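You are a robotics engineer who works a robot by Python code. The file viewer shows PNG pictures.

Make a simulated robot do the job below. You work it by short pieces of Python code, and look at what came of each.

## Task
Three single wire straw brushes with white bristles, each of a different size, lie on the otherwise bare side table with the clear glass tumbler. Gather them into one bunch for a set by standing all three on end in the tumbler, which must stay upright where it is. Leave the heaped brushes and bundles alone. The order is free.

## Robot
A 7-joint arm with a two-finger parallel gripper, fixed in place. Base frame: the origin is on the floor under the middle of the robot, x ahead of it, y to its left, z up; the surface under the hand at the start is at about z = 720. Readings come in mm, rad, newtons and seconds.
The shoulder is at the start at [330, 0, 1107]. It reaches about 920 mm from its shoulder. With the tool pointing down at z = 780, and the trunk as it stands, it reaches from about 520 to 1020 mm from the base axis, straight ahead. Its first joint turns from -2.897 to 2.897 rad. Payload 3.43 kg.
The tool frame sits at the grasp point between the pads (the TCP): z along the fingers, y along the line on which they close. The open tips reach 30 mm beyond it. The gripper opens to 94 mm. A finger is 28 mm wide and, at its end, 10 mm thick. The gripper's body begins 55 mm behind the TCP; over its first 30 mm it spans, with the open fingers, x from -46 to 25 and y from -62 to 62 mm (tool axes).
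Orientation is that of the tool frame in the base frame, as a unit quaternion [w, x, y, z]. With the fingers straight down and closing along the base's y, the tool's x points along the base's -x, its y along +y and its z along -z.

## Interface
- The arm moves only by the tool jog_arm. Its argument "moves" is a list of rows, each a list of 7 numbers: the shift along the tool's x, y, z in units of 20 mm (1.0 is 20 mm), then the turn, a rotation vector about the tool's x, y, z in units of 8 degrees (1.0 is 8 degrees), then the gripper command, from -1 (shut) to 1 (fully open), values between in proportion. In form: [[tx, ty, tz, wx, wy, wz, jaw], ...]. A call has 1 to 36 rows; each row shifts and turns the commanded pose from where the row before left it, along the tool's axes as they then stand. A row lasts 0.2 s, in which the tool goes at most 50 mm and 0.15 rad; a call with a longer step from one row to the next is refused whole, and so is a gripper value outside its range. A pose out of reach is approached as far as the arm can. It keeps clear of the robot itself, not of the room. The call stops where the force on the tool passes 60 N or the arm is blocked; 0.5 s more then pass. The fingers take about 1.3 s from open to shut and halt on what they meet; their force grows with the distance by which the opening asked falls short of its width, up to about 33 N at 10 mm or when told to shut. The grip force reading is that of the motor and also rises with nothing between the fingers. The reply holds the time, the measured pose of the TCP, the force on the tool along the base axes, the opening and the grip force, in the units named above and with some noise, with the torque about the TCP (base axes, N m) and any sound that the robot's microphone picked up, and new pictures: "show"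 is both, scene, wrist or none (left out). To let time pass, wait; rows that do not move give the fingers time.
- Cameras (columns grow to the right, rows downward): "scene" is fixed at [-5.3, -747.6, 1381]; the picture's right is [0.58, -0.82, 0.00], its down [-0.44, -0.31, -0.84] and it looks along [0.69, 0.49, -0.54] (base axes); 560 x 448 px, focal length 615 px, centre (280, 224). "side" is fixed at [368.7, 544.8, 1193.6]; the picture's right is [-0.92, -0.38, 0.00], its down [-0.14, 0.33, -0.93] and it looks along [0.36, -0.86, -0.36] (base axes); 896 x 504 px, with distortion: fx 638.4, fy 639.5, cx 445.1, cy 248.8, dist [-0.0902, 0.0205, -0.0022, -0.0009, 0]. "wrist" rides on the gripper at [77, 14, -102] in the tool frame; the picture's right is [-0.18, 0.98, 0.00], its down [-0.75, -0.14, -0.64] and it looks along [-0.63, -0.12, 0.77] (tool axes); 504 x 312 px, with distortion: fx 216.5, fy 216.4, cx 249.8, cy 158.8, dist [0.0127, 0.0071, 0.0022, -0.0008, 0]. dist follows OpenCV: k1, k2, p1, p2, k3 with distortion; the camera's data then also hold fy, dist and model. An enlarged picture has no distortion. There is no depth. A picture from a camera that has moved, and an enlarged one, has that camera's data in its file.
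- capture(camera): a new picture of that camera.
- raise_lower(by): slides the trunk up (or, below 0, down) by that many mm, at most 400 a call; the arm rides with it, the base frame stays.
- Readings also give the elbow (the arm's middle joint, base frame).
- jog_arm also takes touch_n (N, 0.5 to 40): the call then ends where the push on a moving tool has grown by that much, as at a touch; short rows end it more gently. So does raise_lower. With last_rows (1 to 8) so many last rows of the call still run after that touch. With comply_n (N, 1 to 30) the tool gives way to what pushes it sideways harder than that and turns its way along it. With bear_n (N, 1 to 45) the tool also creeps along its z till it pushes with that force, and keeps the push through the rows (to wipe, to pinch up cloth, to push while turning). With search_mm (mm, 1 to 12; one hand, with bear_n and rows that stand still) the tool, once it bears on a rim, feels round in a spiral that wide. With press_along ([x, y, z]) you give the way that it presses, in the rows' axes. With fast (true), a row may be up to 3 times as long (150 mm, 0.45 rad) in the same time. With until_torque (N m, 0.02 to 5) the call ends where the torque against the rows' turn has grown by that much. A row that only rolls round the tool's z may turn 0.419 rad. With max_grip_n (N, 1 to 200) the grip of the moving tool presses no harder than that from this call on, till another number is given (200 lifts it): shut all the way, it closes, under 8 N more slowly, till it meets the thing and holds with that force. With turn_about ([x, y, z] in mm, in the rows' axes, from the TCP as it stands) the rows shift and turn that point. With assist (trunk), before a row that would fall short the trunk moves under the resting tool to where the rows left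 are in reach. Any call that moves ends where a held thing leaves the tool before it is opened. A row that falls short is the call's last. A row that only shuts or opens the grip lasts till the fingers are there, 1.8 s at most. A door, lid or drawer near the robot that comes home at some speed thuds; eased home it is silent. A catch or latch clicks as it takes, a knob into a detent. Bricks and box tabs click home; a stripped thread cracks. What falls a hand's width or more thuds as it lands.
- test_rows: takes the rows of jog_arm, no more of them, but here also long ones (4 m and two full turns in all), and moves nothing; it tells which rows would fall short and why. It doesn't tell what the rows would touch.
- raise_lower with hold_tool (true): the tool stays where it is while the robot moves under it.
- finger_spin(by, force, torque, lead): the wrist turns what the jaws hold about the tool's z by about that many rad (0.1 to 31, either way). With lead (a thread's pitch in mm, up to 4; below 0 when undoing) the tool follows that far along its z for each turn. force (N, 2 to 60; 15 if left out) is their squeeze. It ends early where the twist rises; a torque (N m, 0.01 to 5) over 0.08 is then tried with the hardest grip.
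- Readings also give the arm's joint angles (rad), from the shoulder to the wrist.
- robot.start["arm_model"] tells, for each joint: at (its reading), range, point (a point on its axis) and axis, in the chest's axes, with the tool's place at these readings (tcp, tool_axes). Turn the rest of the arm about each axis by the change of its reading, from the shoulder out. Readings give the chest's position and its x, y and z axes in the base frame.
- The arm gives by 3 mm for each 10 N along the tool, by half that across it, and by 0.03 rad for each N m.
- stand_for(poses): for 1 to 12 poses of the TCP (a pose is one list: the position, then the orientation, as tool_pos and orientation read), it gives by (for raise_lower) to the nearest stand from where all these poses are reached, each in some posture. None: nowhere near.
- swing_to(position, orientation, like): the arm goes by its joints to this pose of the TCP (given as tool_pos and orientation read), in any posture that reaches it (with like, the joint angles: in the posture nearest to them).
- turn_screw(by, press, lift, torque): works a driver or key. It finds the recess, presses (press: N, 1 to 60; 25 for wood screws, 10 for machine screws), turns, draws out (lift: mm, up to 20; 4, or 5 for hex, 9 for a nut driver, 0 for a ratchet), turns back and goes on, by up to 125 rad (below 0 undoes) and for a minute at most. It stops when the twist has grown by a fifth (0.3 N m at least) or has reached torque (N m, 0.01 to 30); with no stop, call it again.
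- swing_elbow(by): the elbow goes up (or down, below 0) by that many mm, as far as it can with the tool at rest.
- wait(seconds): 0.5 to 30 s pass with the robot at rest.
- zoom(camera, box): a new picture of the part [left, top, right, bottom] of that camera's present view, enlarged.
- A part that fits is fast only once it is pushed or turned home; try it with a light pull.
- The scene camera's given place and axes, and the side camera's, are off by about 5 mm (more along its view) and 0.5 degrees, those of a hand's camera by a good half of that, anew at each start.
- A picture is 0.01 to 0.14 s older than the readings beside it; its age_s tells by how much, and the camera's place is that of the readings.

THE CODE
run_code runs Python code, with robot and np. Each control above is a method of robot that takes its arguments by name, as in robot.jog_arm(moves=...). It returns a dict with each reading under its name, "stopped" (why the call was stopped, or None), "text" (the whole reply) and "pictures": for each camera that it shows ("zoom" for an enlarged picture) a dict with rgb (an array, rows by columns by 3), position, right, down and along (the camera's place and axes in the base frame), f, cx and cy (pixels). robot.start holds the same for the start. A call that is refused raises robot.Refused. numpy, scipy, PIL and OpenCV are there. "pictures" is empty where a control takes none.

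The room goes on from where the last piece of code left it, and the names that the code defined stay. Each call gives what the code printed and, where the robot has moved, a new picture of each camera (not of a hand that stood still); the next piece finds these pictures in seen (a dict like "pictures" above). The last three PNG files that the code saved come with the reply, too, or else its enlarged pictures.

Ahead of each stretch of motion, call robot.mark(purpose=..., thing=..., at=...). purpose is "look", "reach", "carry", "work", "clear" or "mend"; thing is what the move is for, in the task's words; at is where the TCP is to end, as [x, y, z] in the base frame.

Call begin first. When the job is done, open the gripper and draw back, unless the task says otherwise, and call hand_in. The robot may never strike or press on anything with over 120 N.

Request:
begin()

```text
The code runs in /workdir/runs/start0.
time_s: 0.0
tool_pos: [226.7, -415.5, 1108.3]
orientation: [0.0, 0.0, 1.0, 0.0]
force: [-0.1, 0.2, -0.3]
moment: [-0.03, 0.01, -0.02]
opening: 93.9
grasp_force: 0.0
joint angles: [0.845, 1.887, 1.161, 2.079, 1.089, 1.752, 0.108]
elbow: [536.0, -280.9, 1234.0]
trunk travel left (down, up): [-302.0, 308.0]
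chest position: [329.7, -0.2, 1107.4]
chest axes: [[1.0, 0.0002, -0.0001], [-0.0002, 1.0, 0.0001], [0.0001, -0.0001, 1.0]]
at 0 s; pictures: scene, wrist, side
```

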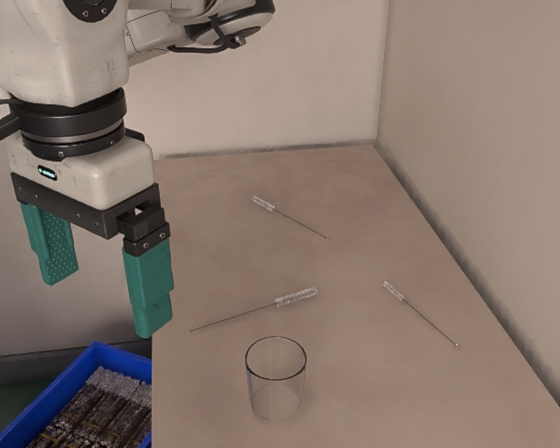

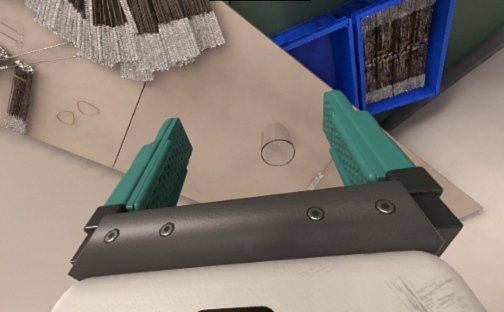

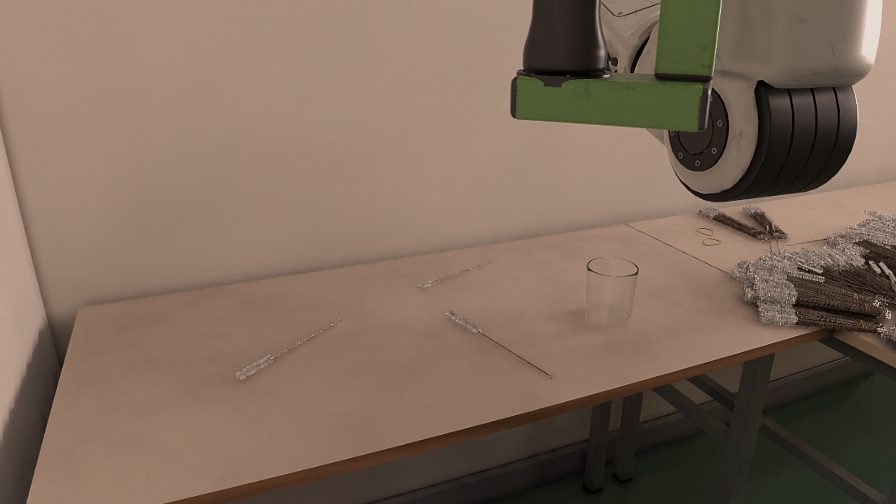

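```python
import pprint
s=robot.start
pprint.pprint({k:v for k,v in s.items() if k!='pictures'})
for k,p in s['pictures'].items():
    print(k,{a:b for a,b in p.items() if a!='rgb'})
from PIL import Image
Z={}
def zz(name,cam,box):
    r=robot.zoom(camera=cam,box=box); p=r['pictures']['zoom']; Z[name]=p
    Image.fromarray(p['rgb']).save(name+'.png'); print(name,p['rgb'].shape,{a:b for a,b in p.items() if a!='rgb'})
zz('sA','scene',[175,260,335,360])
zz('sB','scene',[370,265,480,365])
zz('sC','scene',[235,175,345,255])
```

```text
{'arm_model': {'at': [0.84422,
                      1.88618,
                      1.16029,
                      2.07886,
                      1.08926,
                      1.75231,
                      0.10734],
               'axis': [[0.0001, -0.0001, -1.0],
                        [-0.7474, -0.6644, 0.0],
                        [0.6316, -0.7105, 0.3103],
                        [-0.1092, -0.4777, -0.8717],
                        [-0.9779, -0.1057, 0.1804],
                        [0.1075, -0.9942, 0.0001],
                        [0.0001, -0.0001, -1.0]],
               'point': [[-0.1, 0.1, 100.3],
                         [-0.1, 0.1, 0.3],
                         [70.2, -79.0, 34.8],
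                         [205.4, -282.9, 129.6],
                         [109.1, -326.7, 165.7],
                         [-102.7, -414.6, 206.1],
                         [-102.7, -414.6, 136.1]],
               'range': [[-2.86234, 2.86234],
                         [-1.15192, 2.16421],
                         [-2.56563, 2.56563],
                         [0.03491, 2.56563],
                         [-2.86234, 2.86234],
                         [-2.00713, 2.00713],
                         [-3.00197, 3.00197]],
               'slides': [False, False, False, False, False, False, False],
               'tcp': [-102.7, -414.6, 1.1],
               'tool_axes': [[-1.0, -0.0003, -0.0001],
                             [-0.0003, 1.0, -0.0001],
                             [0.0001, -0.0001, -1.0]]},
 'chest axes': [[1.0, 0.0002, -0.0001],
                [-0.0002, 1.0, 0.0001],
                [0.0001, -0.0001, 1.0]],
 'chest position': [329.7, -0.2, 1107.4],
 'elbow': [536.0, -280.9, 1234.0],
 'force': [-0.1, 0.2, -0.3],
 'grasp_force': 0.0,
 'joint angles': [0.845, 1.887, 1.161, 2.079, 1.089, 1.752, 0.108],
 'moment': [-0.03, 0.01, -0.02],
 'opening': 93.9,
 'orientation': [0.0, 0.0, 1.0, 0.0],
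 'stopped': None,
 'text': 'time_s: 0.0\n'
         'tool_pos: [226.7, -415.5, 1108.3]\n'
         'orientation: [0.0, 0.0, 1.0, 0.0]\n'
         'force: [-0.1, 0.2, -0.3]\n'
         'moment: [-0.03, 0.01, -0.02]\n'
         'opening: 93.9\n'
         'grasp_force: 0.0\n'
         'joint angles: [0.845, 1.887, 1.161, 2.079, 1.089, 1.752, 0.108]\n'
         'elbow: [536.0, -280.9, 1234.0]\n'
         'trunk travel left (down, up): [-302.0, 308.0]\n'
         'chest position: [329.7, -0.2, 1107.4]\n'
         'chest axes: [[1.0, 0.0002, -0.0001], [-0.0002, 1.0, 0.0001], '
         '[0.0001, -0.0001, 1.0]]',
 'time_s': 0.0,
 'tool_pos': [226.7, -415.5, 1108.3],
 'trunk travel left (down, up)': [-302.0, 308.0]}
scene {'position': array([  -5.3, -747.6, 1381. ]), 'right': array([ 0.5777, -0.8162,  0.    ]), 'down': array([-0.4397, -0.3112, -0.8425]), 'along': array([ 0.6877,  0.4867, -0.5387]), 'f': 615.4, 'cx': 280.0, 'cy': 224.0, 'age_s': 0.028}
wrist {'position': array([ 150.2, -401. , 1210.6]), 'right': array([ 0.1852,  0.9827, -0.0011]), 'down': array([ 0.7544, -0.1414,  0.641 ]), 'along': array([ 0.6297, -0.1196, -0.7676]), 'f': 216.5, 'cx': 249.8, 'cy': 158.8, 'fy': 216.4, 'dist': array([ 0.0127,  0.0071,  0.0022, -0.0008,  0.    ]), 'model': 'radial', 'age_s': 0.021}
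side {'position': array([ 368.7,  544.8, 1193.6]), 'right': array([-0.9239, -0.3827,  0.    ]), 'down': array([-0.1364,  0.3293, -0.9343]), 'along': array([ 0.3576, -0.8632, -0.3565]), 'f': 638.4, 'cx': 445.1, 'cy': 248.8, 'fy': 639.5, 'dist': array([-0.0902,  0.0205, -0.0022, -0.0009,  0.    ]), 'model': 'radial', 'age_s': 0.017}
sA (448, 560, 3) {'position': array([  -5.3, -747.6, 1381. ]), 'right': array([ 0.5777, -0.8162,  0.    ]), 'down': array([-0.4397, -0.3112, -0.8425]), 'along': array([ 0.6877,  0.4867, -0.5387]), 'f': 2154.0, 'cx': 367.5, 'cy': -77.0, 'age_s': 0.028}
sB (448, 560, 3) {'position': array([  -5.3, -747.6, 1381. ]), 'right': array([ 0.5777, -0.8162,  0.    ]), 'down': array([-0.4397, -0.3112, -0.8425]), 'along': array([ 0.6877,  0.4867, -0.5387]), 'f': 2757.1, 'cx': -369.6, 'cy': -183.7, 'age_s': 0.028}
sC (448, 560, 3) {'position': array([  -5.3, -747.6, 1381. ]), 'right': array([ 0.5777, -0.8162,  0.    ]), 'down': array([-0.4397, -0.3112, -0.8425]), 'along': array([ 0.6877,  0.4867, -0.5387]), 'f': 3133.1, 'cx': 229.1, 'cy': 269.8, 'age_s': 0.028}
at 0 s; pictures: sA.png, sB.png, sC.png
```

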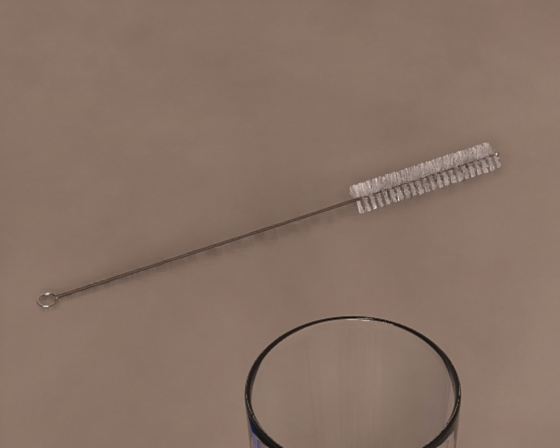

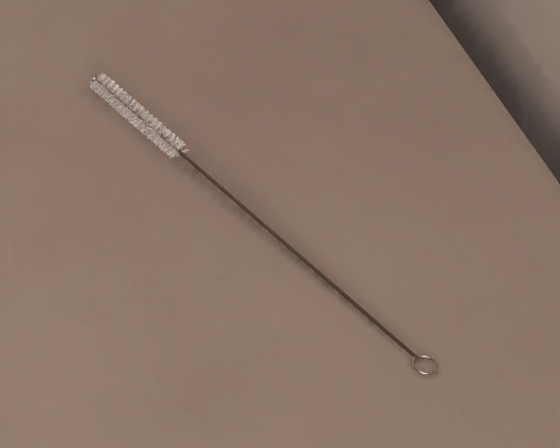

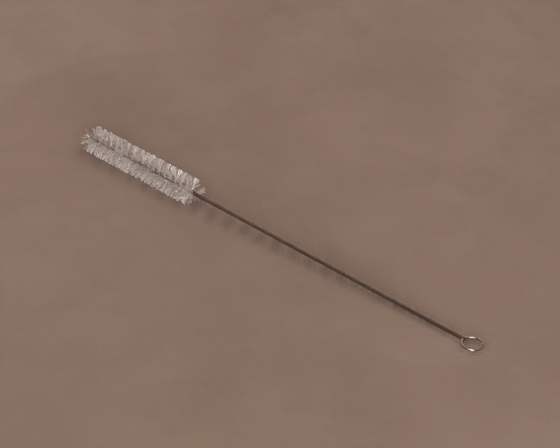

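```python
zz('dA','side',[425,300,585,390])
zz('dB','side',[385,235,535,320])
zz('dC','side',[215,305,365,390])
```

```text
dA (506, 896, 3) {'position': array([ 368.7,  544.8, 1193.6]), 'right': array([-0.9239, -0.3827,  0.    ]), 'down': array([-0.1364,  0.3293, -0.9343]), 'along': array([ 0.3576, -0.8632, -0.3565]), 'f': 3532.8, 'cx': 112.5, 'cy': -283.4, 'age_s': 0.017}
dB (506, 896, 3) {'position': array([ 368.7,  544.8, 1193.6]), 'right': array([-0.9239, -0.3827,  0.    ]), 'down': array([-0.1364,  0.3293, -0.9343]), 'along': array([ 0.3576, -0.8632, -0.3565]), 'f': 3788.2, 'cx': 358.9, 'cy': 81.7, 'age_s': 0.017}
dC (506, 896, 3) {'position': array([ 368.7,  544.8, 1193.6]), 'right': array([-0.9239, -0.3827,  0.    ]), 'down': array([-0.1364,  0.3293, -0.9343]), 'along': array([ 0.3576, -0.8632, -0.3565]), 'f': 3694.2, 'cx': 1356.7, 'cy': -325.5, 'age_s': 0.017}
at 0 s; pictures: dA.png, dB.png, dC.png
```

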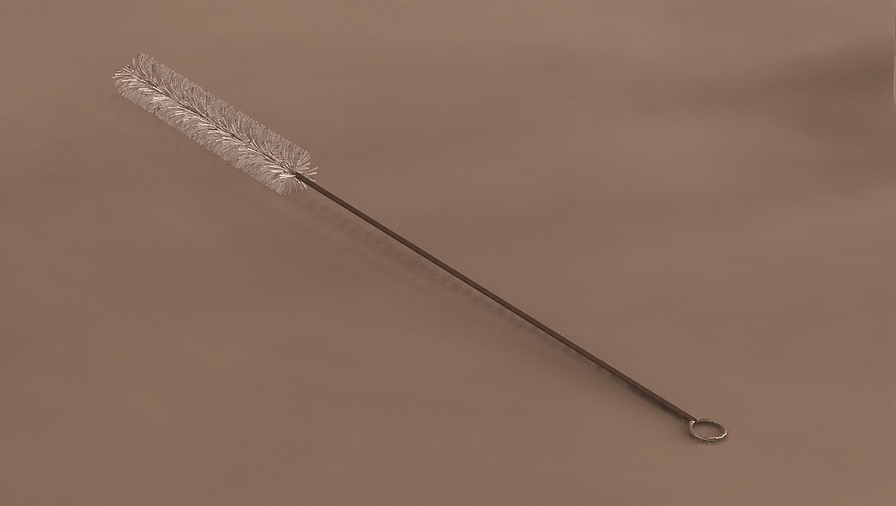

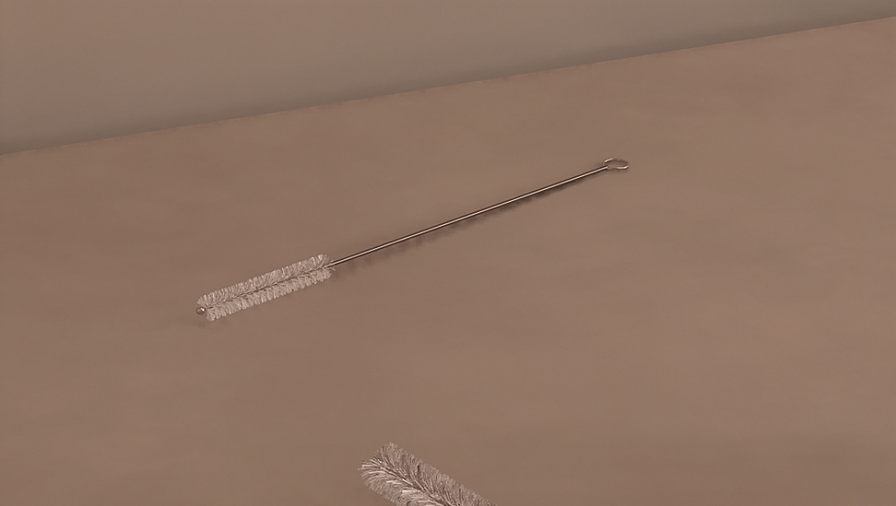

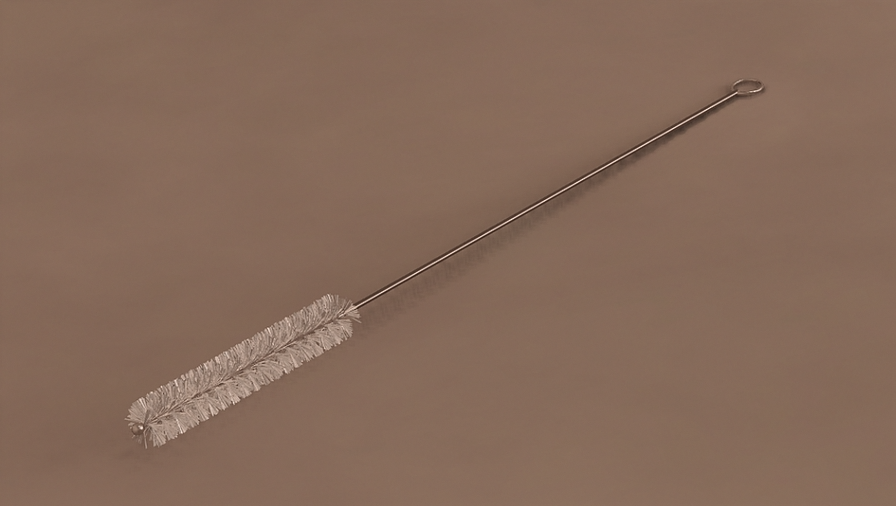

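```python
zz('sT','scene',[215,328,340,428])
zz('dT','side',[535,248,695,338])
zz('wT','wrist',[230,110,340,195])
```

```text
sT (448, 560, 3) {'position': array([  -5.3, -747.6, 1381. ]), 'right': array([ 0.5777, -0.8162,  0.    ]), 'down': array([-0.4397, -0.3112, -0.8425]), 'along': array([ 0.6877,  0.4867, -0.5387]), 'f': 2757.1, 'cx': 291.2, 'cy': -465.9, 'age_s': 0.028}
dT (506, 896, 3) {'position': array([ 368.7,  544.8, 1193.6]), 'right': array([-0.9239, -0.3827,  0.    ]), 'down': array([-0.1364,  0.3293, -0.9343]), 'along': array([ 0.3576, -0.8632, -0.3565]), 'f': 3482.6, 'cx': -491.4, 'cy': 7.0, 'age_s': 0.017}
wT (313, 504, 3) {'position': array([ 150.2, -401. , 1210.6]), 'right': array([ 0.1852,  0.9827, -0.0011]), 'down': array([ 0.7544, -0.1414,  0.641 ]), 'along': array([ 0.6297, -0.1196, -0.7676]), 'f': 796.1, 'cx': 122.5, 'cy': 179.6, 'age_s': 0.021}
at 0 s; pictures: sT.png, dT.png, wT.png
```

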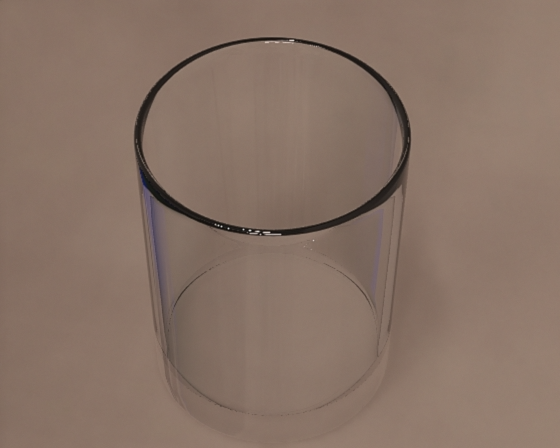

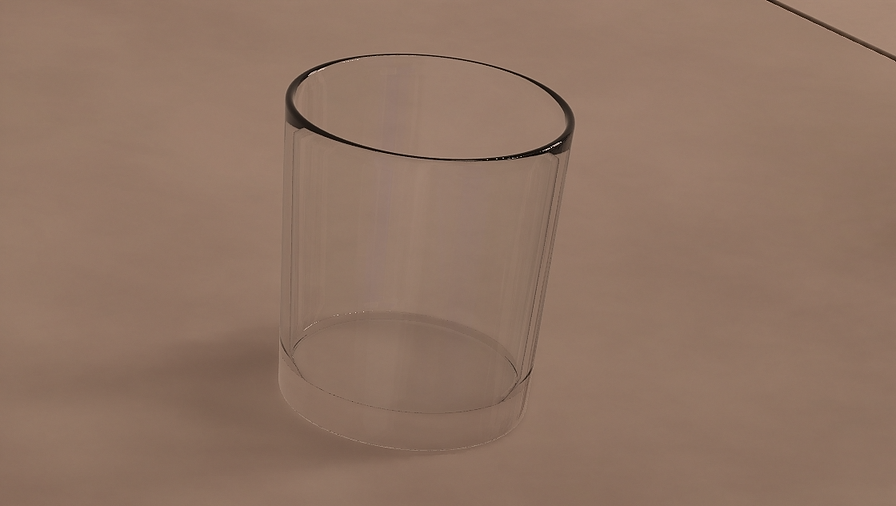

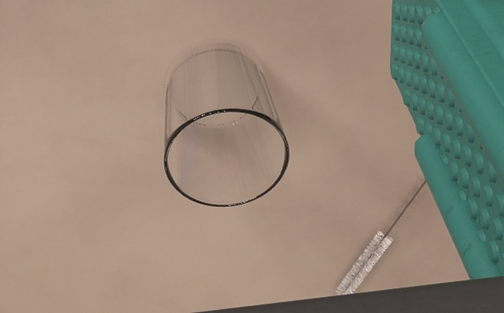

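```python
import cv2
def ray(p,u,v):
    fx=p['f']; fy=p.get('fy',fx)
    if 'dist' in p:
        K=np.array([[fx,0,p['cx']],[0,fy,p['cy']],[0,0,1]])
        x,y=cv2.undistortPoints(np.array([[[u,v]]],float),K,np.array(p['dist'],float))[0,0]
    else: x,y=(u-p['cx'])/fx,(v-p['cy'])/fy
    d=p['right']*x+p['down']*y+p['along']
    return np.array(p['position'],float),d/np.linalg.norm(d)
def proj(p,P):
    d=np.array(P,float)-p['position']; x=d@p['right']/(d@p['along']); y=d@p['down']/(d@p['along'])
    if 'dist' in p:
        k1,k2,p1,p2,k3=p['dist']; r2=x*x+y*y; k=1+k1*r2+k2*r2*r2
        x,y=x*k+2*p1*x*y+p2*(r2+2*x*x), y*k+p1*(r2+2*y*y)+2*p2*x*y
    return np.array([p['cx']+p['f']*x,p['cy']+p.get('fy',p['f'])*y])
def tri(*rs):
    A=np.zeros((3,3));b=np.zeros(3)
    for o,d in rs:
        M=np.eye(3)-np.outer(d,d);A+=M;b+=M@o
    P=np.linalg.solve(A,b)
    return P,[np.linalg.norm(np.cross(P-o,d)) for o,d in rs]
def onz(r,z):
    o,d=r;return o+d*(z-o[2])/d[2]
np.set_printoptions(precision=2,suppress=True)
pts={'A_ring':(('sA',47,299),('dA',708,430)),'A_neck':(('sA',357,200),('dA',298,176)),'A_tip':(('sA',497,155),('dA',125,70)),
'B_ring':(('sB',425,365),('dB',616,164)),'B_neck':(('sB',181,153),('dB',330,264)),'B_tip':(('sB',94,78),('dB',200,310)),
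'C_ring':(('sC',472,344),('dC',748,87)),'C_neck':(('sC',196,194),('dC',353,308)),'C_tip':(('sC',88,135),('dC',137,429)),
'T_rim':(('sT',273,137),('dT',430,107)),'T_floor':(('sT',277,330),('dT',406,362))}
for k,v in pts.items():
    rs=[ray(Z[n],u,w) for n,u,w in v]
    print(k,*tri(*rs),[onz(r,722) for r in rs])
print(tri(ray(Z['sT'],273,137),ray(Z['dT'],430,107),ray(Z['wT'],227,157)))
print(tri(ray(Z['sA'],357,200),ray(Z['dA'],298,176),ray(Z['wT'],386,235)))
```

```text
A_ring [ 514.84 -206.57  713.44] [np.float64(7.344683721330444), np.float64(7.344683721330669)] [array([ 499.2 , -215.39,  722.  ]), array([ 519.5 , -200.19,  722.  ])]
A_neck [ 649.98 -282.71  717.38] [np.float64(7.836314821517777), np.float64(7.836314821517883)] [array([ 634.65, -288.61,  722.  ]), array([ 656.15, -284.43,  722.  ])]
A_tip [ 717.01 -319.67  719.34] [np.float64(8.696032995085739), np.float64(8.696032995085785)] [array([ 701.47, -324.51,  722.  ]), array([ 725.77, -326.8 ,  722.  ])]
B_ring [ 731.67 -567.37  712.57] [np.float64(7.795993291361397), np.float64(7.7959932913614525)] [array([ 709.97, -570.77,  722.  ]), array([ 734.08, -559.13,  722.  ])]
B_neck [ 785.   -448.91  714.92] [np.float64(8.03161988051079), np.float64(8.0316198805109)] [array([ 764.41, -454.15,  722.  ]), array([ 789.34, -447.16,  722.  ])]
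B_tip [ 807.15 -400.72  715.32] [np.float64(8.256755659337388), np.float64(8.256755659337248)] [array([ 786.25, -406.83,  722.  ]), array([ 812.11, -400.33,  722.  ])]
C_ring [ 874.81 -244.02  710.65] [np.float64(8.375956254546459), np.float64(8.375956254546326)] [array([ 846.48, -256.81,  722.  ]), array([ 874.87, -236.42,  722.  ])]
C_neck [897.51 -96.05 715.5 ] [np.float64(8.413409687795772), np.float64(8.413409687795934)] [array([ 874.82, -108.26,  722.  ]), array([902.83, -96.59, 722.  ])]
C_tip [909.43 -30.67 716.22] [np.float64(8.471868422108809), np.float64(8.471868422108846)] [array([887.35, -43.49, 722.  ]), array([915.66, -32.15, 722.  ])]
T_rim [ 471.8  -408.85  806.04] [np.float64(7.580414162046451), np.float64(7.580414162046392)] [array([ 530.46, -361.06,  722.  ]), array([ 503.1 , -630.11,  722.  ])]
T_floor [ 471.53 -410.15  724.64] [np.float64(7.098306468838059), np.float64(7.098306468837981)] [array([ 464.82, -409.57,  722.  ]), array([ 478.97, -424.26,  722.  ])]
(array([ 473.02, -401.3 ,  806.76]), [np.float64(10.531742179273659), np.float64(7.78084300216174), np.float64(7.374517404397655)])
(array([ 649.92, -276.1 ,  720.19]), [np.float64(11.327826457483212), np.float64(7.03666042255837), np.float64(7.759475627528401)])
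at 0 s; pictures: none, as the robot has not moved
```

```python
zz('sF','scene',[5,190,195,345])
zz('wF1','wrist',[90,100,230,215])
zz('wF2','wrist',[300,80,440,195])
```

```text
sF (448, 560, 3) {'position': array([  -5.3, -747.6, 1381. ]), 'right': array([ 0.58, -0.82,  0.  ]), 'down': array([-0.44, -0.31, -0.84]), 'along': array([ 0.69,  0.49, -0.54]), 'f': 1778.8, 'cx': 800.3, 'cy': 98.3, 'age_s': 0.028}
wF1 (313, 504, 3) {'position': array([ 150.2, -401. , 1210.6]), 'right': array([ 0.19,  0.98, -0.  ]), 'down': array([ 0.75, -0.14,  0.64]), 'along': array([ 0.63, -0.12, -0.77]), 'f': 588.9, 'cx': 493.8, 'cy': 160.0, 'age_s': 0.021}
wF2 (313, 504, 3) {'position': array([ 150.2, -401. , 1210.6]), 'right': array([ 0.19,  0.98, -0.  ]), 'down': array([ 0.75, -0.14,  0.64]), 'along': array([ 0.63, -0.12, -0.77]), 'f': 588.5, 'cx': -71.9, 'cy': 214.3, 'age_s': 0.021}
at 0 s; pictures: sF.png, wF1.png, wF2.png
```

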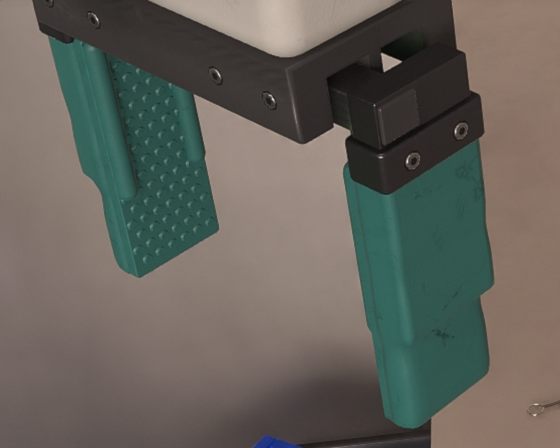

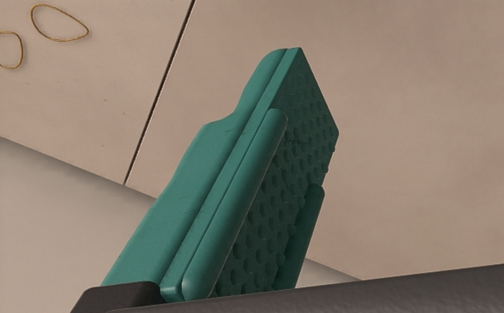

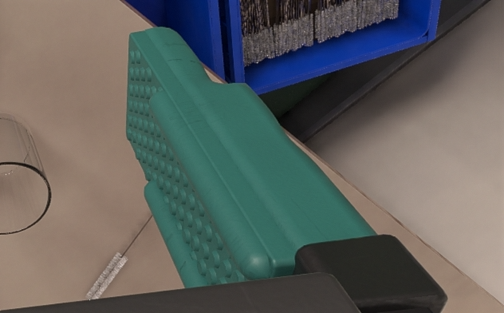

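```python
from scipy.spatial.transform import Rotation as Rot, Slerp
from scipy.optimize import least_squares
def q2R(q): return Rot.from_quat([q[1],q[2],q[3],q[0]]).as_matrix()
def R2q(R):
    q=Rot.from_matrix(R).as_quat(); return [q[3],q[0],q[1],q[2]]
P0=np.array(s['tool_pos']);R0=q2R(s['orientation'])
for n,u,v,y in [('wF1',301,47,-47),('wF1',339,133,-47),('wF2',130,33,47),('wF2',127,137,47),('sF',139,277,47),('sF',219,231,47)]:
    o,d=ray(Z[n],u,v); o=R0.T@(o-P0); d=R0.T@d
    print(n,'z=30:',o+d*(30-o[2])/d[2],' y:',o+d*(y-o[1])/d[1])
am=s['arm_model']
AX=np.array(am['axis']);PT=np.array(am['point']);Q0=np.array(am['at']);RG=np.array(am['range'])
def fk(q,chest=np.array([329.7,-0.2,1107.4])):
    R=np.eye(3);t=np.zeros(3);js=[]
    for i in range(7):
        js.append(R@PT[i]+t+chest)
        Ri=Rot.from_rotvec(AX[i]/np.linalg.norm(AX[i])*(q[i]-Q0[i])).as_matrix()
        t=R@(PT[i]-Ri@PT[i])+t; R=R@Ri
    return R@np.array(am['tcp'])+t+chest, R@np.array(am['tool_axes']).T, js
print(fk(Q0))
```

```text
wF1 z=30: [ 13.44 -47.05  30.  ]  y: [ 13.5  -47.    29.88]
wF1 z=30: [-14.24 -47.18  30.  ]  y: [-13.98 -47.    29.61]
wF2 z=30: [13.35 50.28 30.  ]  y: [19.14 47.   17.87]
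wF2 z=30: [-15.6   50.38  30.  ]  y: [-6.92 47.   17.54]
sF z=30: [23.79 36.42 30.  ]  y: [17.81 47.   38.69]
sF z=30: [-2.55 35.34 30.  ]  y: [-9.99 47.   39.6 ]
(array([ 227. , -414.8, 1108.5]), array([[-1., -0.,  0.],
       [-0.,  1., -0.],
       [-0., -0., -1.]]), [array([ 329.6,   -0.1, 1207.7]), array([ 329.6,   -0.1, 1107.7]), array([ 399.9,  -79.2, 1142.2]), array([ 535.1, -283.1, 1237. ]), array([ 438.8, -326.9, 1273.1]), array([ 227. , -414.8, 1313.5]), array([ 227. , -414.8, 1243.5])])
at 0 s; pictures: none, as the robot has not moved
```

```python
OBS=[]  # (cam, pic, name, u, v, sigma_px)
def camof(n): return {'s':'scene','d':'side','w':'wrist'}[n[0]]
def add(n,name,u,v,sig=2.0): OBS.append((camof(n),Z[n],name,u,v,sig))
for k,v in pts.items():
    for n,u,w in v: add(n,k,u,w,{'ring':1.5,'neck':3,'tip':3,'rim':2,'floor':5}[k.split('_')[1]] if k!='A_tip' else 6)
add('wT','T_rim',227,157,1.5);add('wT','A_neck',386,235,1.5)
for n,k,u,v in [('wF1','F+-',301,47),('wF1','F--',339,133),('wF2','F++',130,33),('wF2','F-+',127,137),('sF','F++',139,277),('sF','F-+',219,231)]: add(n,k,u,v,3)
def corr(p,c):
    B=np.array([p['right'],p['down'],p['along']]).T
    B2=B@Rot.from_rotvec(c[3:]).as_matrix()
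    q=dict(p);q['position']=p['position']+B@c[:3];q['right'],q['down'],q['along']=B2.T
    return q
CAMS=['scene','side','wrist'];CC={c:np.zeros(6) for c in CAMS};PTS={}
def bundle(zt=720,zs=5,verbose=True):
    names=sorted({o[2] for o in OBS if o[2][0]!='F'})
    x0=[np.zeros(18),[48,zt]]+[tri(*[ray(o[1],o[3],o[4]) for o in OBS if o[2]==n])[0] for n in names]
    x0=np.concatenate(x0)
    def f(x):
        cc={c:x[6*i:6*i+6] for i,c in enumerate(CAMS)}; P={n:x[20+3*i:23+3*i] for i,n in enumerate(names)}
        r=[]
        for cam,p,n,u,v,sg in OBS:
            X=P0+R0@np.array([14*(1 if n[1]=='+' else -1),x[18]*(1 if n[2]=='+' else -1),30]) if n[0]=='F' else P[n]
            r+=list((proj(corr(p,cc[cam]),X)-[u,v])/sg)
        for c in CAMS:
            k=0.6 if c=='wrist' else 1
            r+=list(cc[c]/(k*np.array([4,4,7,.007,.007,.007])))
        r+=[(x[18]-47.5)/1.0,(x[19]-zt)/zs]
        r+=[(P[n][2]-x[19]-0.8)/0.5 for n in names if n.endswith('ring')]
        return np.array(r)
    so=least_squares(f,x0,x_scale='jac');x=so.x
    sd=np.sqrt(np.diag(np.linalg.inv(so.jac.T@so.jac)))
    for i,c in enumerate(CAMS): CC[c]=x[6*i:6*i+6]; print(c,CC[c][:3],np.degrees(CC[c][3:]))
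    print('halfopen,table',x[18:20],sd[18:20],'cost',so.cost)
    for i,n in enumerate(names): PTS[n]=x[20+3*i:23+3*i]; print(n,PTS[n],sd[20+3*i:23+3*i])
    if verbose:
        for i,o in enumerate(OBS):
            if np.abs(so.fun[2*i:2*i+2]).max()>1.5: print('res',o[0],o[2],so.fun[2*i:2*i+2]*o[5])
bundle()
for b in 'ABC':
    d=PTS[b+'_neck']-PTS[b+'_ring'];print(b,np.linalg.norm(d),np.linalg.norm(PTS[b+'_tip']-PTS[b+'_ring']),np.degrees(np.arctan2(d[1],d[0])))
```

```text
scene [-0.43 -3.31  9.16] [ 0.6  -0.23  0.08]
side [ 0.29  3.95 -1.13] [-0.04  0.13  0.24]
wrist [-1.2  -0.86  1.35] [-0.1  -0.16 -0.08]
halfopen,table [ 48.14 718.23] [0.7  2.82] cost 5.991951287724976
A_neck [ 649.73 -272.45  723.71] [3.17 2.16 2.79]
A_ring [ 516.36 -195.33  719.18] [2.43 2.01 2.75]
A_tip [ 715.96 -309.28  726.33] [3.98 3.34 3.4 ]
B_neck [ 782.45 -437.77  721.76] [4.23 2.6  3.  ]
B_ring [ 729.37 -555.12  718.87] [4.07 2.61 2.91]
B_tip [ 804.47 -389.99  722.51] [4.28 2.61 2.98]
C_neck [894.03 -87.63 724.71] [4.65 3.1  3.06]
C_ring [ 871.56 -234.49  719.02] [4.48 2.66 2.85]
C_tip [905.74 -22.75 725.9 ] [4.77 3.3  3.13]
T_floor [ 473.18 -398.23  728.9 ] [2.7  2.26 3.11]
T_rim [ 473.08 -397.61  809.43] [2.33 1.57 2.5 ]
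A 154.13466528896703 229.94743850982152 -30.037216157194766
B 128.82816151934392 181.44672198999652 65.66385088071893
C 148.67681676953327 214.58696933122133 81.2999661101482
at 0 s; pictures: none, as the robot has not moved
```

```python
def cp(n): return corr(Z[n],CC[camof(n)])
def overlay(n,curves,name=None,sc=2):
    p=cp(n);im=cv2.resize(Z[n]['rgb'],None,fx=sc,fy=sc,interpolation=cv2.INTER_CUBIC).copy()
    for c,col in curves:
        for X in c:
            u=proj(p,X)*sc; cv2.circle(im,(int(round(u[0])),int(round(u[1]))),1,col,-1)
    Image.fromarray(im).save((name or n+'_o')+'.png')
def circ(c,r,z,n=60): return [np.array([c[0]+r*np.cos(a),c[1]+r*np.sin(a),z]) for a in np.linspace(0,2*np.pi,n,endpoint=False)]
T=PTS['T_rim']
cs=[(circ(T,40,809.4),(0,255,0)),(circ(T,33,729),(255,255,0)),(circ(T,36,718.2),(0,255,255))]
overlay('sT',cs);overlay('dT',cs,sc=1.5)
pd_=corr(s['pictures']['side'],CC['side'])
for u,v in [(79,307),(627,223),(28,503),(170,500),(820,335)]: print(onz(ray(pd_,u,v),718.2))
def Rg(az,el=0):
    a=np.radians(az);e=np.radians(el);h=np.array([np.cos(a),np.sin(a),0]);up=np.array([0,0,1.])
    x=h*np.cos(e)+up*np.sin(e);z=h*np.sin(e)-up*np.cos(e)
    return np.array([x,np.cross(z,x),z]).T
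def jaw(mm): return float(np.clip(mm/47-1,-1,1))
def mkrows(P,R,path):
    rows=[]
    for p,r,j in path:
        rows.append([*map(float,R.T@(p-P)/20),*map(float,np.degrees(Rot.from_matrix(R.T@r).as_rotvec())/8),jaw(j)]);P,R=p,r
    return rows
def ease(t): return t*t*(3-2*t)
def bez(ps,t):
    ps=[np.array(p,float) for p in ps]
    while len(ps)>1: ps=[a*(1-t)+b*t for a,b in zip(ps,ps[1:])]
    return ps[0]
hA=PTS['A_neck']-PTS['A_ring'];hA/=np.linalg.norm(hA)
gA=PTS['A_neck']-hA*19
pre=np.array([gA[0],gA[1],718+30+45])
N=28
path=[]
for i in range(1,N+1):
    t=ease(i/N)
    path.append((bez([P0,[480,-400,1080],pre+[0,0,150],pre],t),Rg(180+150*t),94+(30-94)*min(1,t*1.5)))
rows=mkrows(P0,R0,path)
print(np.linalg.norm(np.array(rows)[:,:3],axis=1).max()*20,np.radians(np.linalg.norm(np.array(rows)[:,3:6],axis=1).max()*8))
print(robot.test_rows(moves=rows))
```

```text
[1313.61 -100.68  718.2 ]
[ 507.58 -906.81  718.2 ]
[958.55 254.08 718.2 ]
[825.15 186.98 718.2 ]
[ 149.95 -462.33  718.2 ]
32.52233429701846 0.14001115218485882
{'stopped': None, 'text': 'every row is in reach', 'every row is in reach': '', 'pictures': {}}
at 0 s; pictures: scene, wrist, side, sT_o.png, dT_o.png
```

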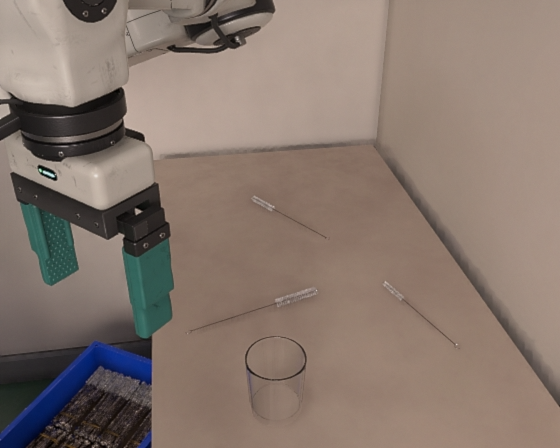

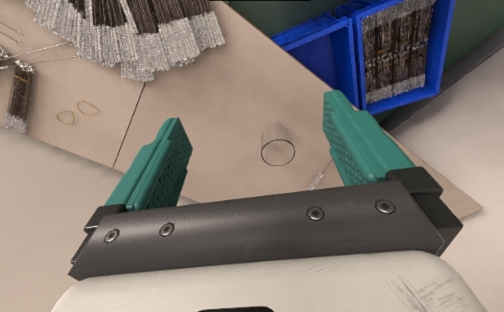

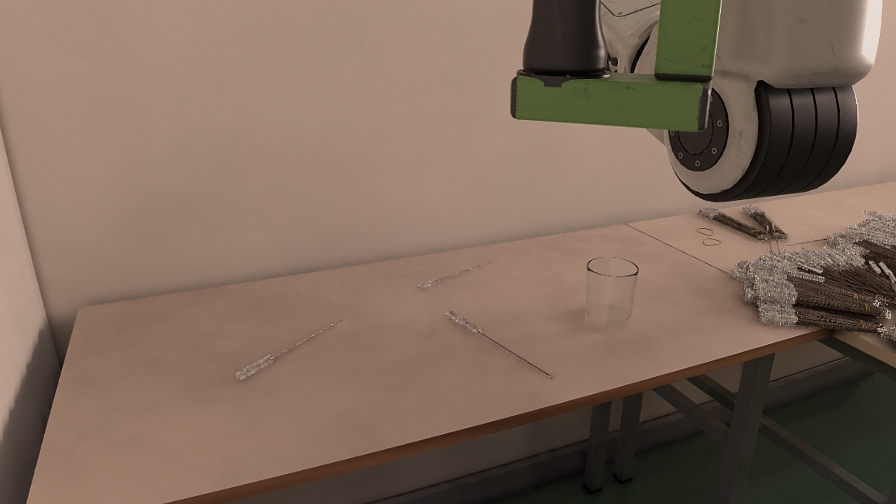

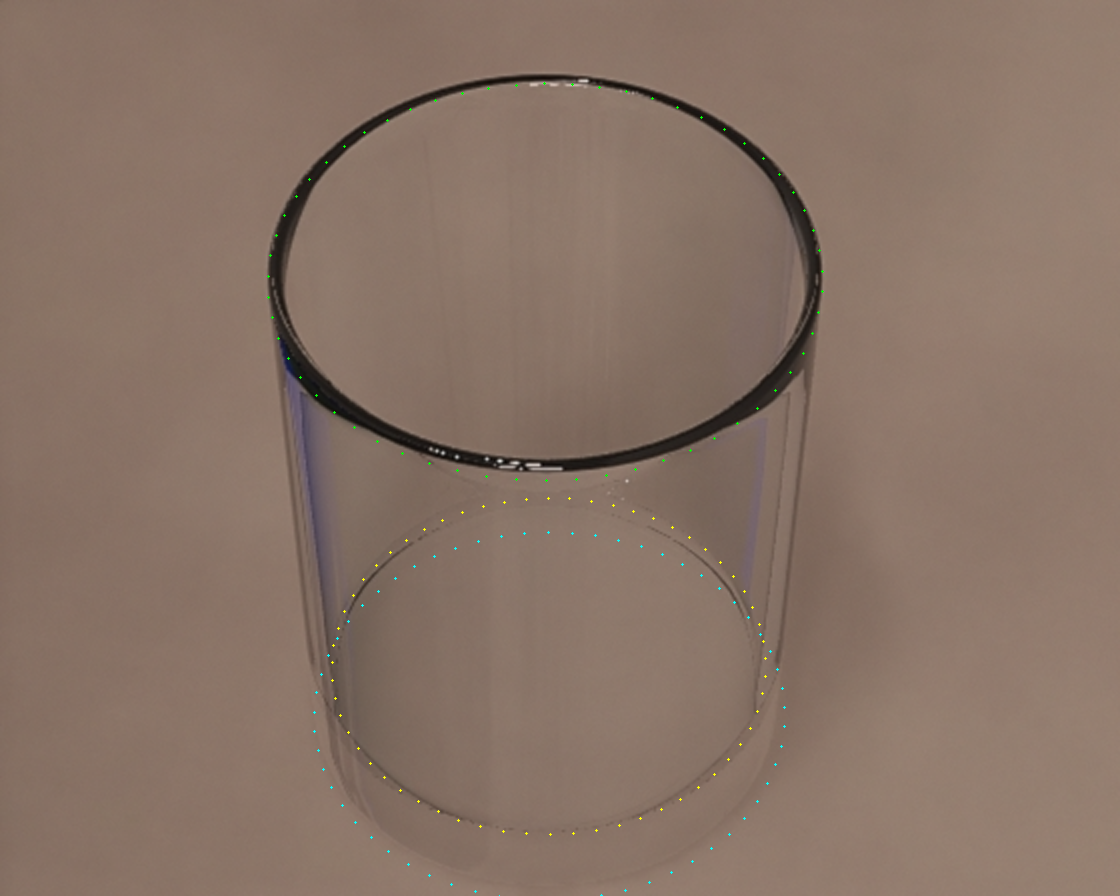

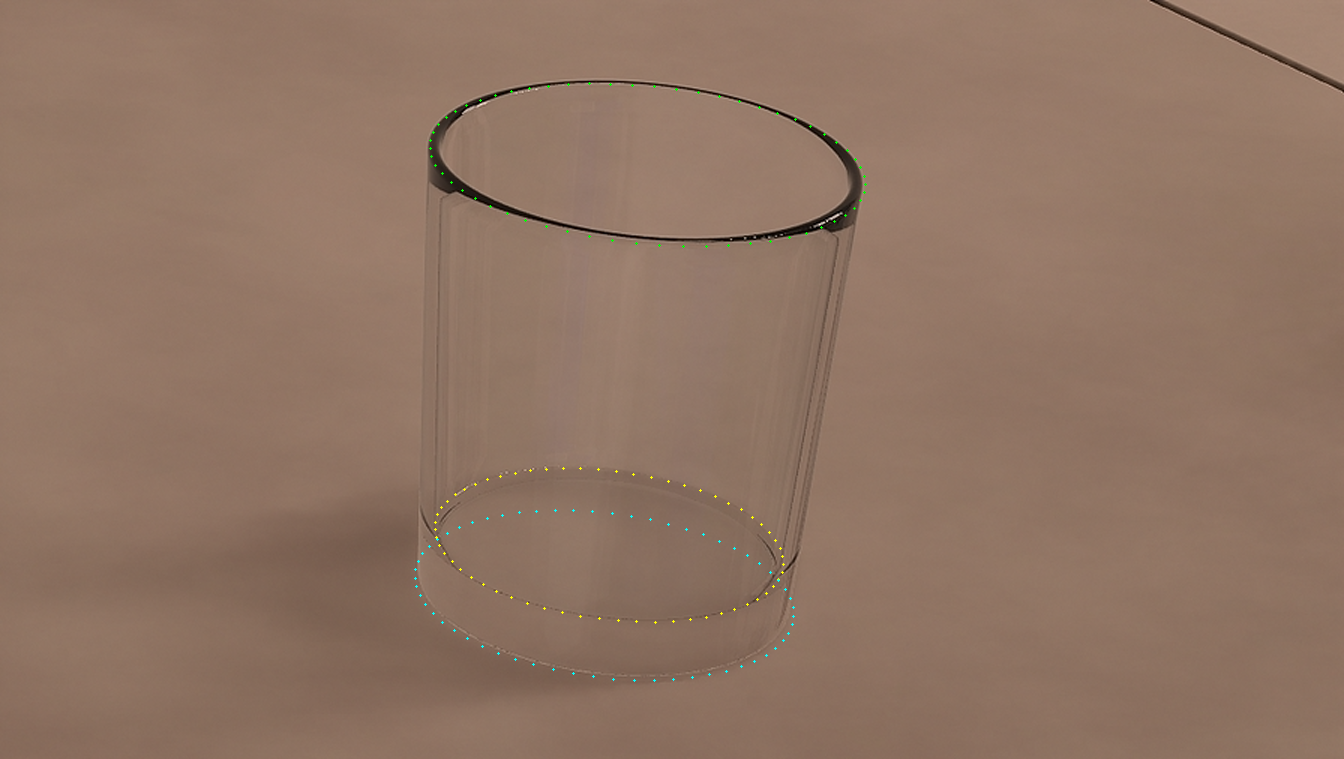

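```python
ZT=718.2
def place_pose(ringpos,az,el,ring_tool):
    R=Rg(az,el);return np.array(ringpos)-R@ring_tool,R
def hv(az): return np.array([np.cos(np.radians(az)),np.sin(np.radians(az)),0])
G={}
for b in 'ABC':
    h=PTS[b+'_neck']-PTS[b+'_ring'];L=np.linalg.norm(h);h/=L
    g=PTS[b+'_neck']-h*19;G[b]=(np.array([g[0],g[1],ZT+31]),np.degrees(np.arctan2(h[1],h[0])),L-19)
Tc=np.array([T[0],T[1],0])
for az in [-90,-60,-30,0,20]:
  for b2 in 'BC':
    path=[(np.array([520,-340,1000.]),Rg(270),30),(pre,Rg(330),30)]
    for b in 'A'+b2:
        g,a,L=G[b];rt=np.array([-L,0,27])
        path+=[(g+[0,0,100],Rg(a),30),(g,Rg(a),30),(g+[0,0,150],Rg(a,15),30)]
        path+=[(*place_pose(Tc+hv(az)*10+[0,0,845],az,62,rt),0),(*place_pose(Tc-hv(az)*25+[0,0,735],az,54,rt),0)]
        p,r,_=path[-1];path+=[(p+[0,0,90]-r[:,2]*30,Rg(az,40),30)]
    print(az,b2,robot.test_rows(moves=mkrows(P0,R0,path))['text'])
```

```text
-90 B would fall short: row 6, 7, 8, 9, 12, 13, 14 (row 6: joint 4, 6 at its end (1 is at the shoulder); short by 225.0 mm and 1.134 rad; another posture of the arm reaches the last pose; with assist the robot looks for a place from which the rows are in reach)
-90 C would fall short: row 6, 7, 8, 9, 12, 13, 14 (row 6: joint 4, 6 at its end (1 is at the shoulder); short by 225.0 mm and 1.134 rad; another posture of the arm reaches the last pose; with assist the robot looks for a place from which the rows are in reach)
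-60 B would fall short: row 6, 7, 8, 9, 12, 13, 14 (row 6: joint 4, 6 at its end (1 is at the shoulder); short by 202.0 mm and 0.82 rad; another posture of the arm reaches the last pose; with assist the robot looks for a place from which the rows are in reach)
-60 C would fall short: row 6, 7, 8, 9, 12, 13, 14 (row 6: joint 4, 6 at its end (1 is at the shoulder); short by 202.0 mm and 0.82 rad; another posture of the arm reaches the last pose; with assist the robot looks for a place from which the rows are in reach)
-30 B would fall short: row 6, 7 (row 6: joint 4, 6 at its end (1 is at the shoulder); short by 177.0 mm and 0.681 rad; another posture of the arm reaches the last pose; with assist the robot looks for a place from which the rows are in reach)
-30 C would fall short: row 6, 7, 9 (row 6: joint 4, 6 at its end (1 is at the shoulder); short by 177.0 mm and 0.681 rad; another posture of the arm reaches the last pose; with assist the robot looks for a place from which the rows are in reach)
0 B would fall short: row 6 (row 6: joint 4, 6 at its end (1 is at the shoulder); short by 153.0 mm and 0.785 rad; another posture of the arm reaches the last pose; with assist the robot looks for a place from which the rows are in reach)
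0 C would fall short: row 6 (row 6: joint 4, 6 at its end (1 is at the shoulder); short by 153.0 mm and 0.785 rad; another posture of the arm reaches the last pose; with assist the robot looks for a place from which the rows are in reach)
20 B would fall short: row 6, 7, 8, 9, 12, 13, 14 (row 6: joint 6, 7 at its end (1 is at the shoulder); short by 23.0 mm and 0.14 rad; another posture of the arm reaches the last pose; with assist the robot looks for a place from which the rows are in reach)
20 C would fall short: row 6, 7, 8, 9, 10, 11, 12, 13, 14 (row 6: joint 6, 7 at its end (1 is at the shoulder); short by 23.0 mm and 0.14 rad; another posture of the arm reaches the last pose; with assist the robot looks for a place from which the rows are in reach)
at 0 s; pictures: scene, wrist, side
```

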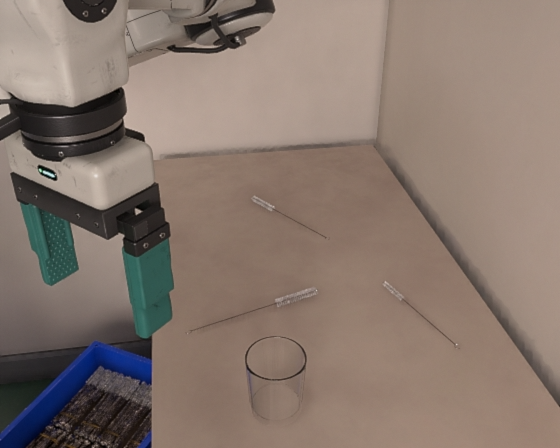

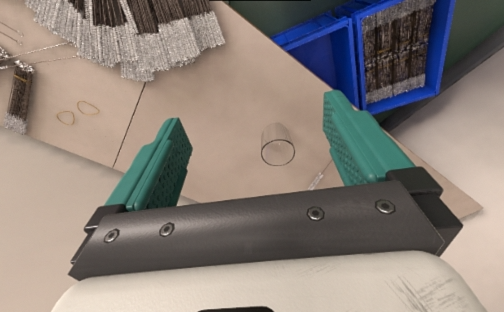

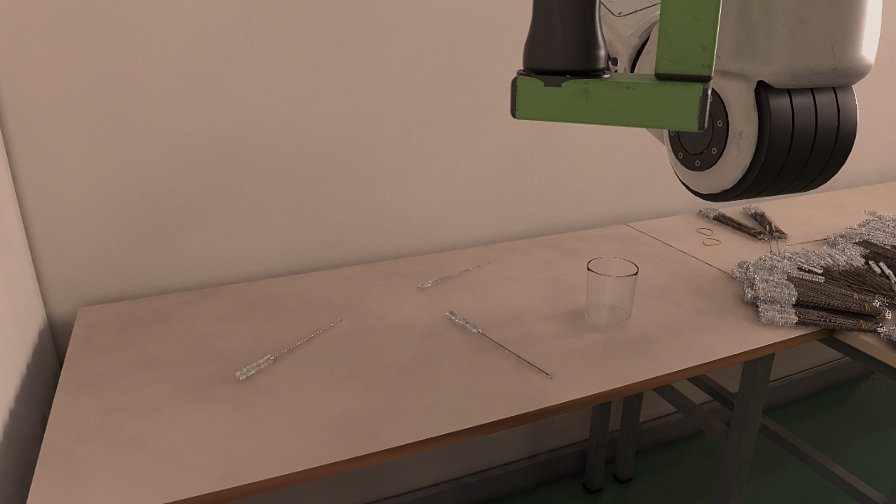

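```python
AXn=AX/np.linalg.norm(AX,axis=1)[:,None];TA=np.array(am['tool_axes']).T;TCP0=np.array(am['tcp'])
def rod(a,t):
    K=np.array([[0,-a[2],a[1]],[a[2],0,-a[0]],[-a[1],a[0],0]]);return np.eye(3)+np.sin(t)*K+(1-np.cos(t))*K@K
CH=np.array([329.7,-0.2,1107.4])
def fkj(q,chest=CH):
    R=np.eye(3);t=np.zeros(3);js=[];ax=[]
    for i in range(7):
        js.append(R@PT[i]+t+chest);ax.append(R@AXn[i]);Ri=rod(AXn[i],q[i]-Q0[i]);t=R@(PT[i]-Ri@PT[i])+t;R=R@Ri
    p=R@TCP0+t+chest;js=np.array(js);ax=np.array(ax)
    return p,R@TA,js,np.vstack([np.cross(ax,p-js).T/300,ax.T])
def ik(q,p,R,chest=CH,it=60,null=0.02):
    q=q.copy();mid=RG.mean(1);w=(RG[:,1]-RG[:,0])/2
    for k in range(it):
        pp,RR,js,J=fkj(q,chest);e=np.r_[(p-pp)/300,Rot.from_matrix(R@RR.T).as_rotvec()]
        if k>8 and np.linalg.norm(e)<1e-4: break
        Ji=J.T@np.linalg.inv(J@J.T+1e-3*np.eye(6));dq=Ji@e
        if k<6: dq+=(np.eye(7)-Ji@J)@(-null*((q-mid)/w)**3*3)
        q=np.clip(q+dq*min(1,0.3/(np.abs(dq).max()+1e-9)),RG[:,0],RG[:,1])
    return q,np.linalg.norm(e),js
def follow(q,P,R,path,chest=CH,show=True,null=0.02):
    out=[]
    for p,r,_ in path:
        rv=Rot.from_matrix(R.T@r).as_rotvec();n=int(max(np.linalg.norm(p-P)/30,np.linalg.norm(rv)/.1))+1
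        for i in range(1,n+1): q,e,js=ik(q,P+(p-P)*i/n,R@Rot.from_rotvec(rv*i/n).as_matrix(),chest,null=null)
        P,R=p,r;out.append(q)
        if show: print(p.round(),q,round(e,3),'elb',js[3].round())
    return out
for az in [-120,-90,-30,0,30]:
    print('az',az)
    path=[(np.array([520,-340,1000.]),Rg(270),30)]
    for b in 'AB':
        g,a,L=G[b];rt=np.array([-L,0,27])
        path+=[(g,Rg(a),30),(g+[0,0,150],Rg(a,15),30)]
        path+=[(*place_pose(Tc+hv(az)*10+[0,0,835],az,58,rt),0),(*place_pose(Tc-hv(az)*25+[0,0,735],az,54,rt),0)]
    follow(Q0,P0,R0,path)
```

```text
az -120
[ 520. -340. 1000.] [ 0.01  1.8   1.36  2.35  1.27  1.56 -0.81] 0.0 elb [ 689.  -40. 1198.]
[ 633. -263.  749.] [-0.28  1.41  1.97  2.25  1.95  1.37 -1.51] 0.0 elb [ 689.   67. 1033.]
[ 633. -263.  899.] [-0.35  1.6   1.69  2.52  1.91  1.5  -1.67] 0.0 elb [ 691.   91. 1115.]
[ 444. -448.  964.] [-0.1   1.19  1.57  2.47  2.08  0.88 -0.3 ] 0.0 elb [676.  -4. 970.]
[ 457. -426.  860.] [-0.24  0.98  1.78  2.42  2.17  0.94 -0.07] 0.0 elb [634.  37. 896.]
[ 775. -455.  749.] [0.3  1.47 1.88 1.25 1.57 1.25 3.  ] 0.57 elb [ 670. -144. 1059.]
[ 775. -455.  899.] [0.38 1.63 1.71 1.23 1.57 1.7  3.  ] 0.538 elb [ 660. -173. 1124.]
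[ 450. -437.  942.] [-0.16  1.18  1.65  2.48  2.1   0.84 -0.26] 0.0 elb [673.  17. 963.]
[ 464. -413.  840.] [-0.31  0.97  1.84  2.41  2.17  0.91 -0.01] 0.0 elb [627.  57. 890.]
az -90
[ 520. -340. 1000.] [ 0.01  1.8   1.36  2.35  1.27  1.56 -0.81] 0.0 elb [ 689.  -40. 1198.]
[ 633. -263.  749.] [-0.28  1.41  1.97  2.25  1.95  1.37 -1.51] 0.0 elb [ 689.   67. 1033.]
[ 633. -263.  899.] [-0.35  1.6   1.69  2.52  1.91  1.5  -1.67] 0.0 elb [ 691.   91. 1115.]
[ 473. -456.  964.] [-0.02  1.19  1.72  2.52  2.73  1.18 -0.99] 0.0 elb [673. -29. 965.]
[ 473. -430.  860.] [-0.22  0.84  1.92  2.47  2.86  1.19 -0.68] 0.008 elb [598.  23. 850.]
[ 775. -455.  749.] [ 0.29  1.2   1.46  1.23  1.95  1.54 -2.65] 0.0 elb [ 652. -134.  977.]
[ 775. -455.  899.] [ 0.38  1.55  1.59  1.22  1.68  1.79 -2.74] 0.0 elb [ 661. -172. 1100.]
[ 473. -443.  942.] [-0.08  1.15  1.8   2.54  2.8   1.15 -0.98] 0.0 elb [667.  -9. 949.]
[ 473. -415.  840.] [-0.37  0.64  1.97  2.48  2.86  1.23 -0.46] 0.022 elb [539.  43. 802.]
az -30
[ 520. -340. 1000.] [ 0.01  1.8   1.36  2.35  1.27  1.56 -0.81] 0.0 elb [ 689.  -40. 1198.]
[ 633. -263.  749.] [-0.28  1.41  1.97  2.25  1.95  1.37 -1.51] 0.0 elb [ 689.   67. 1033.]
[ 633. -263.  899.] [-0.35  1.6   1.69  2.52  1.91  1.5  -1.67] 0.0 elb [ 691.   91. 1115.]
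[ 524. -427.  964.] [ 0.37  1.69  1.92  2.47  2.51  1.98 -2.29] 0.0 elb [ 661. -168. 1138.]
[ 501. -414.  860.] [ 0.44  1.54  2.15  2.41  2.66  1.95 -2.41] 0.0 elb [ 651. -186. 1075.]
[ 775. -455.  749.] [ 0.28  1.26  1.55  1.23  1.87  1.48 -2.67] 0.0 elb [ 659. -133.  994.]
[ 775. -455.  899.] [ 0.38  1.58  1.64  1.22  1.64  1.75 -2.74] 0.0 elb [ 661. -172. 1109.]
[ 512. -420.  942.] [ 0.43  1.75  2.03  2.49  2.49  1.94 -2.43] 0.0 elb [ 650. -184. 1157.]
[ 488. -406.  840.] [ 0.49  1.53  2.22  2.41  2.67  1.96 -2.49] 0.0 elb [ 642. -199. 1070.]
az 0
[ 520. -340. 1000.] [ 0.01  1.8   1.36  2.35  1.27  1.56 -0.81] 0.0 elb [ 689.  -40. 1198.]
[ 633. -263.  749.] [-0.28  1.41  1.97  2.25  1.95  1.37 -1.51] 0.0 elb [ 689.   67. 1033.]
[ 633. -263.  899.] [-0.35  1.6   1.69  2.52  1.91  1.5  -1.67] 0.0 elb [ 691.   91. 1115.]
[ 532. -398.  964.] [ 0.57  1.94  1.98  2.36  1.85  2.01 -2.86] 0.0 elb [ 608. -218. 1227.]
[ 506. -398.  860.] [ 0.66  1.73  2.14  2.29  1.99  1.97 -2.98] 0.0 elb [ 602. -251. 1148.]
[ 775. -455.  749.] [ 0.28  1.31  1.64  1.24  1.8   1.43 -2.69] 0.0 elb [ 664. -134. 1010.]
[ 775. -455.  899.] [ 0.38  1.61  1.68  1.22  1.6   1.72 -2.74] 0.0 elb [ 660. -172. 1117.]
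[ 518. -398.  942.] [ 0.62  1.91  2.02  2.35  1.85  2.01 -2.92] 0.0 elb [ 600. -234. 1215.]
[ 491. -398.  840.] [ 0.69  1.66  2.15  2.26  2.01  2.01 -3.  ] 0.01 elb [ 597. -260. 1120.]
az 30
[ 520. -340. 1000.] [ 0.01  1.8   1.36  2.35  1.27  1.56 -0.81] 0.0 elb [ 689.  -40. 1198.]
[ 633. -263.  749.] [-0.28  1.41  1.97  2.25  1.95  1.37 -1.51] 0.0 elb [ 689.   67. 1033.]
[ 633. -263.  899.] [-0.35  1.6   1.69  2.52  1.91  1.5  -1.67] 0.0 elb [ 691.   91. 1115.]
[ 524. -368.  964.] [ 0.85  2.16  2.26  2.15  1.24  1.72 -3.  ] 0.189 elb [ 521. -260. 1295.]
[ 501. -381.  860.] [ 1.14  2.12  2.57  2.06  1.23  1.4  -3.  ] 0.223 elb [ 450. -311. 1275.]
[ 775. -455.  749.] [ 0.34  1.56  2.03  1.24  1.42  1.13 -2.7 ] 0.0 elb [ 668. -156. 1088.]
[ 775. -455.  899.] [ 0.41  1.72  1.87  1.22  1.43  1.59 -2.73] 0.0 elb [ 654. -178. 1153.]
[ 512. -375.  942.] [ 0.99  2.16  2.42  2.12  1.2   1.6  -3.  ] 0.22 elb [ 485. -285. 1292.]
[ 488. -389.  840.] [ 1.18  2.07  2.57  2.02  1.23  1.4  -3.  ] 0.252 elb [ 442. -323. 1256.]
at 0 s; pictures: none, as the robot has not moved
```

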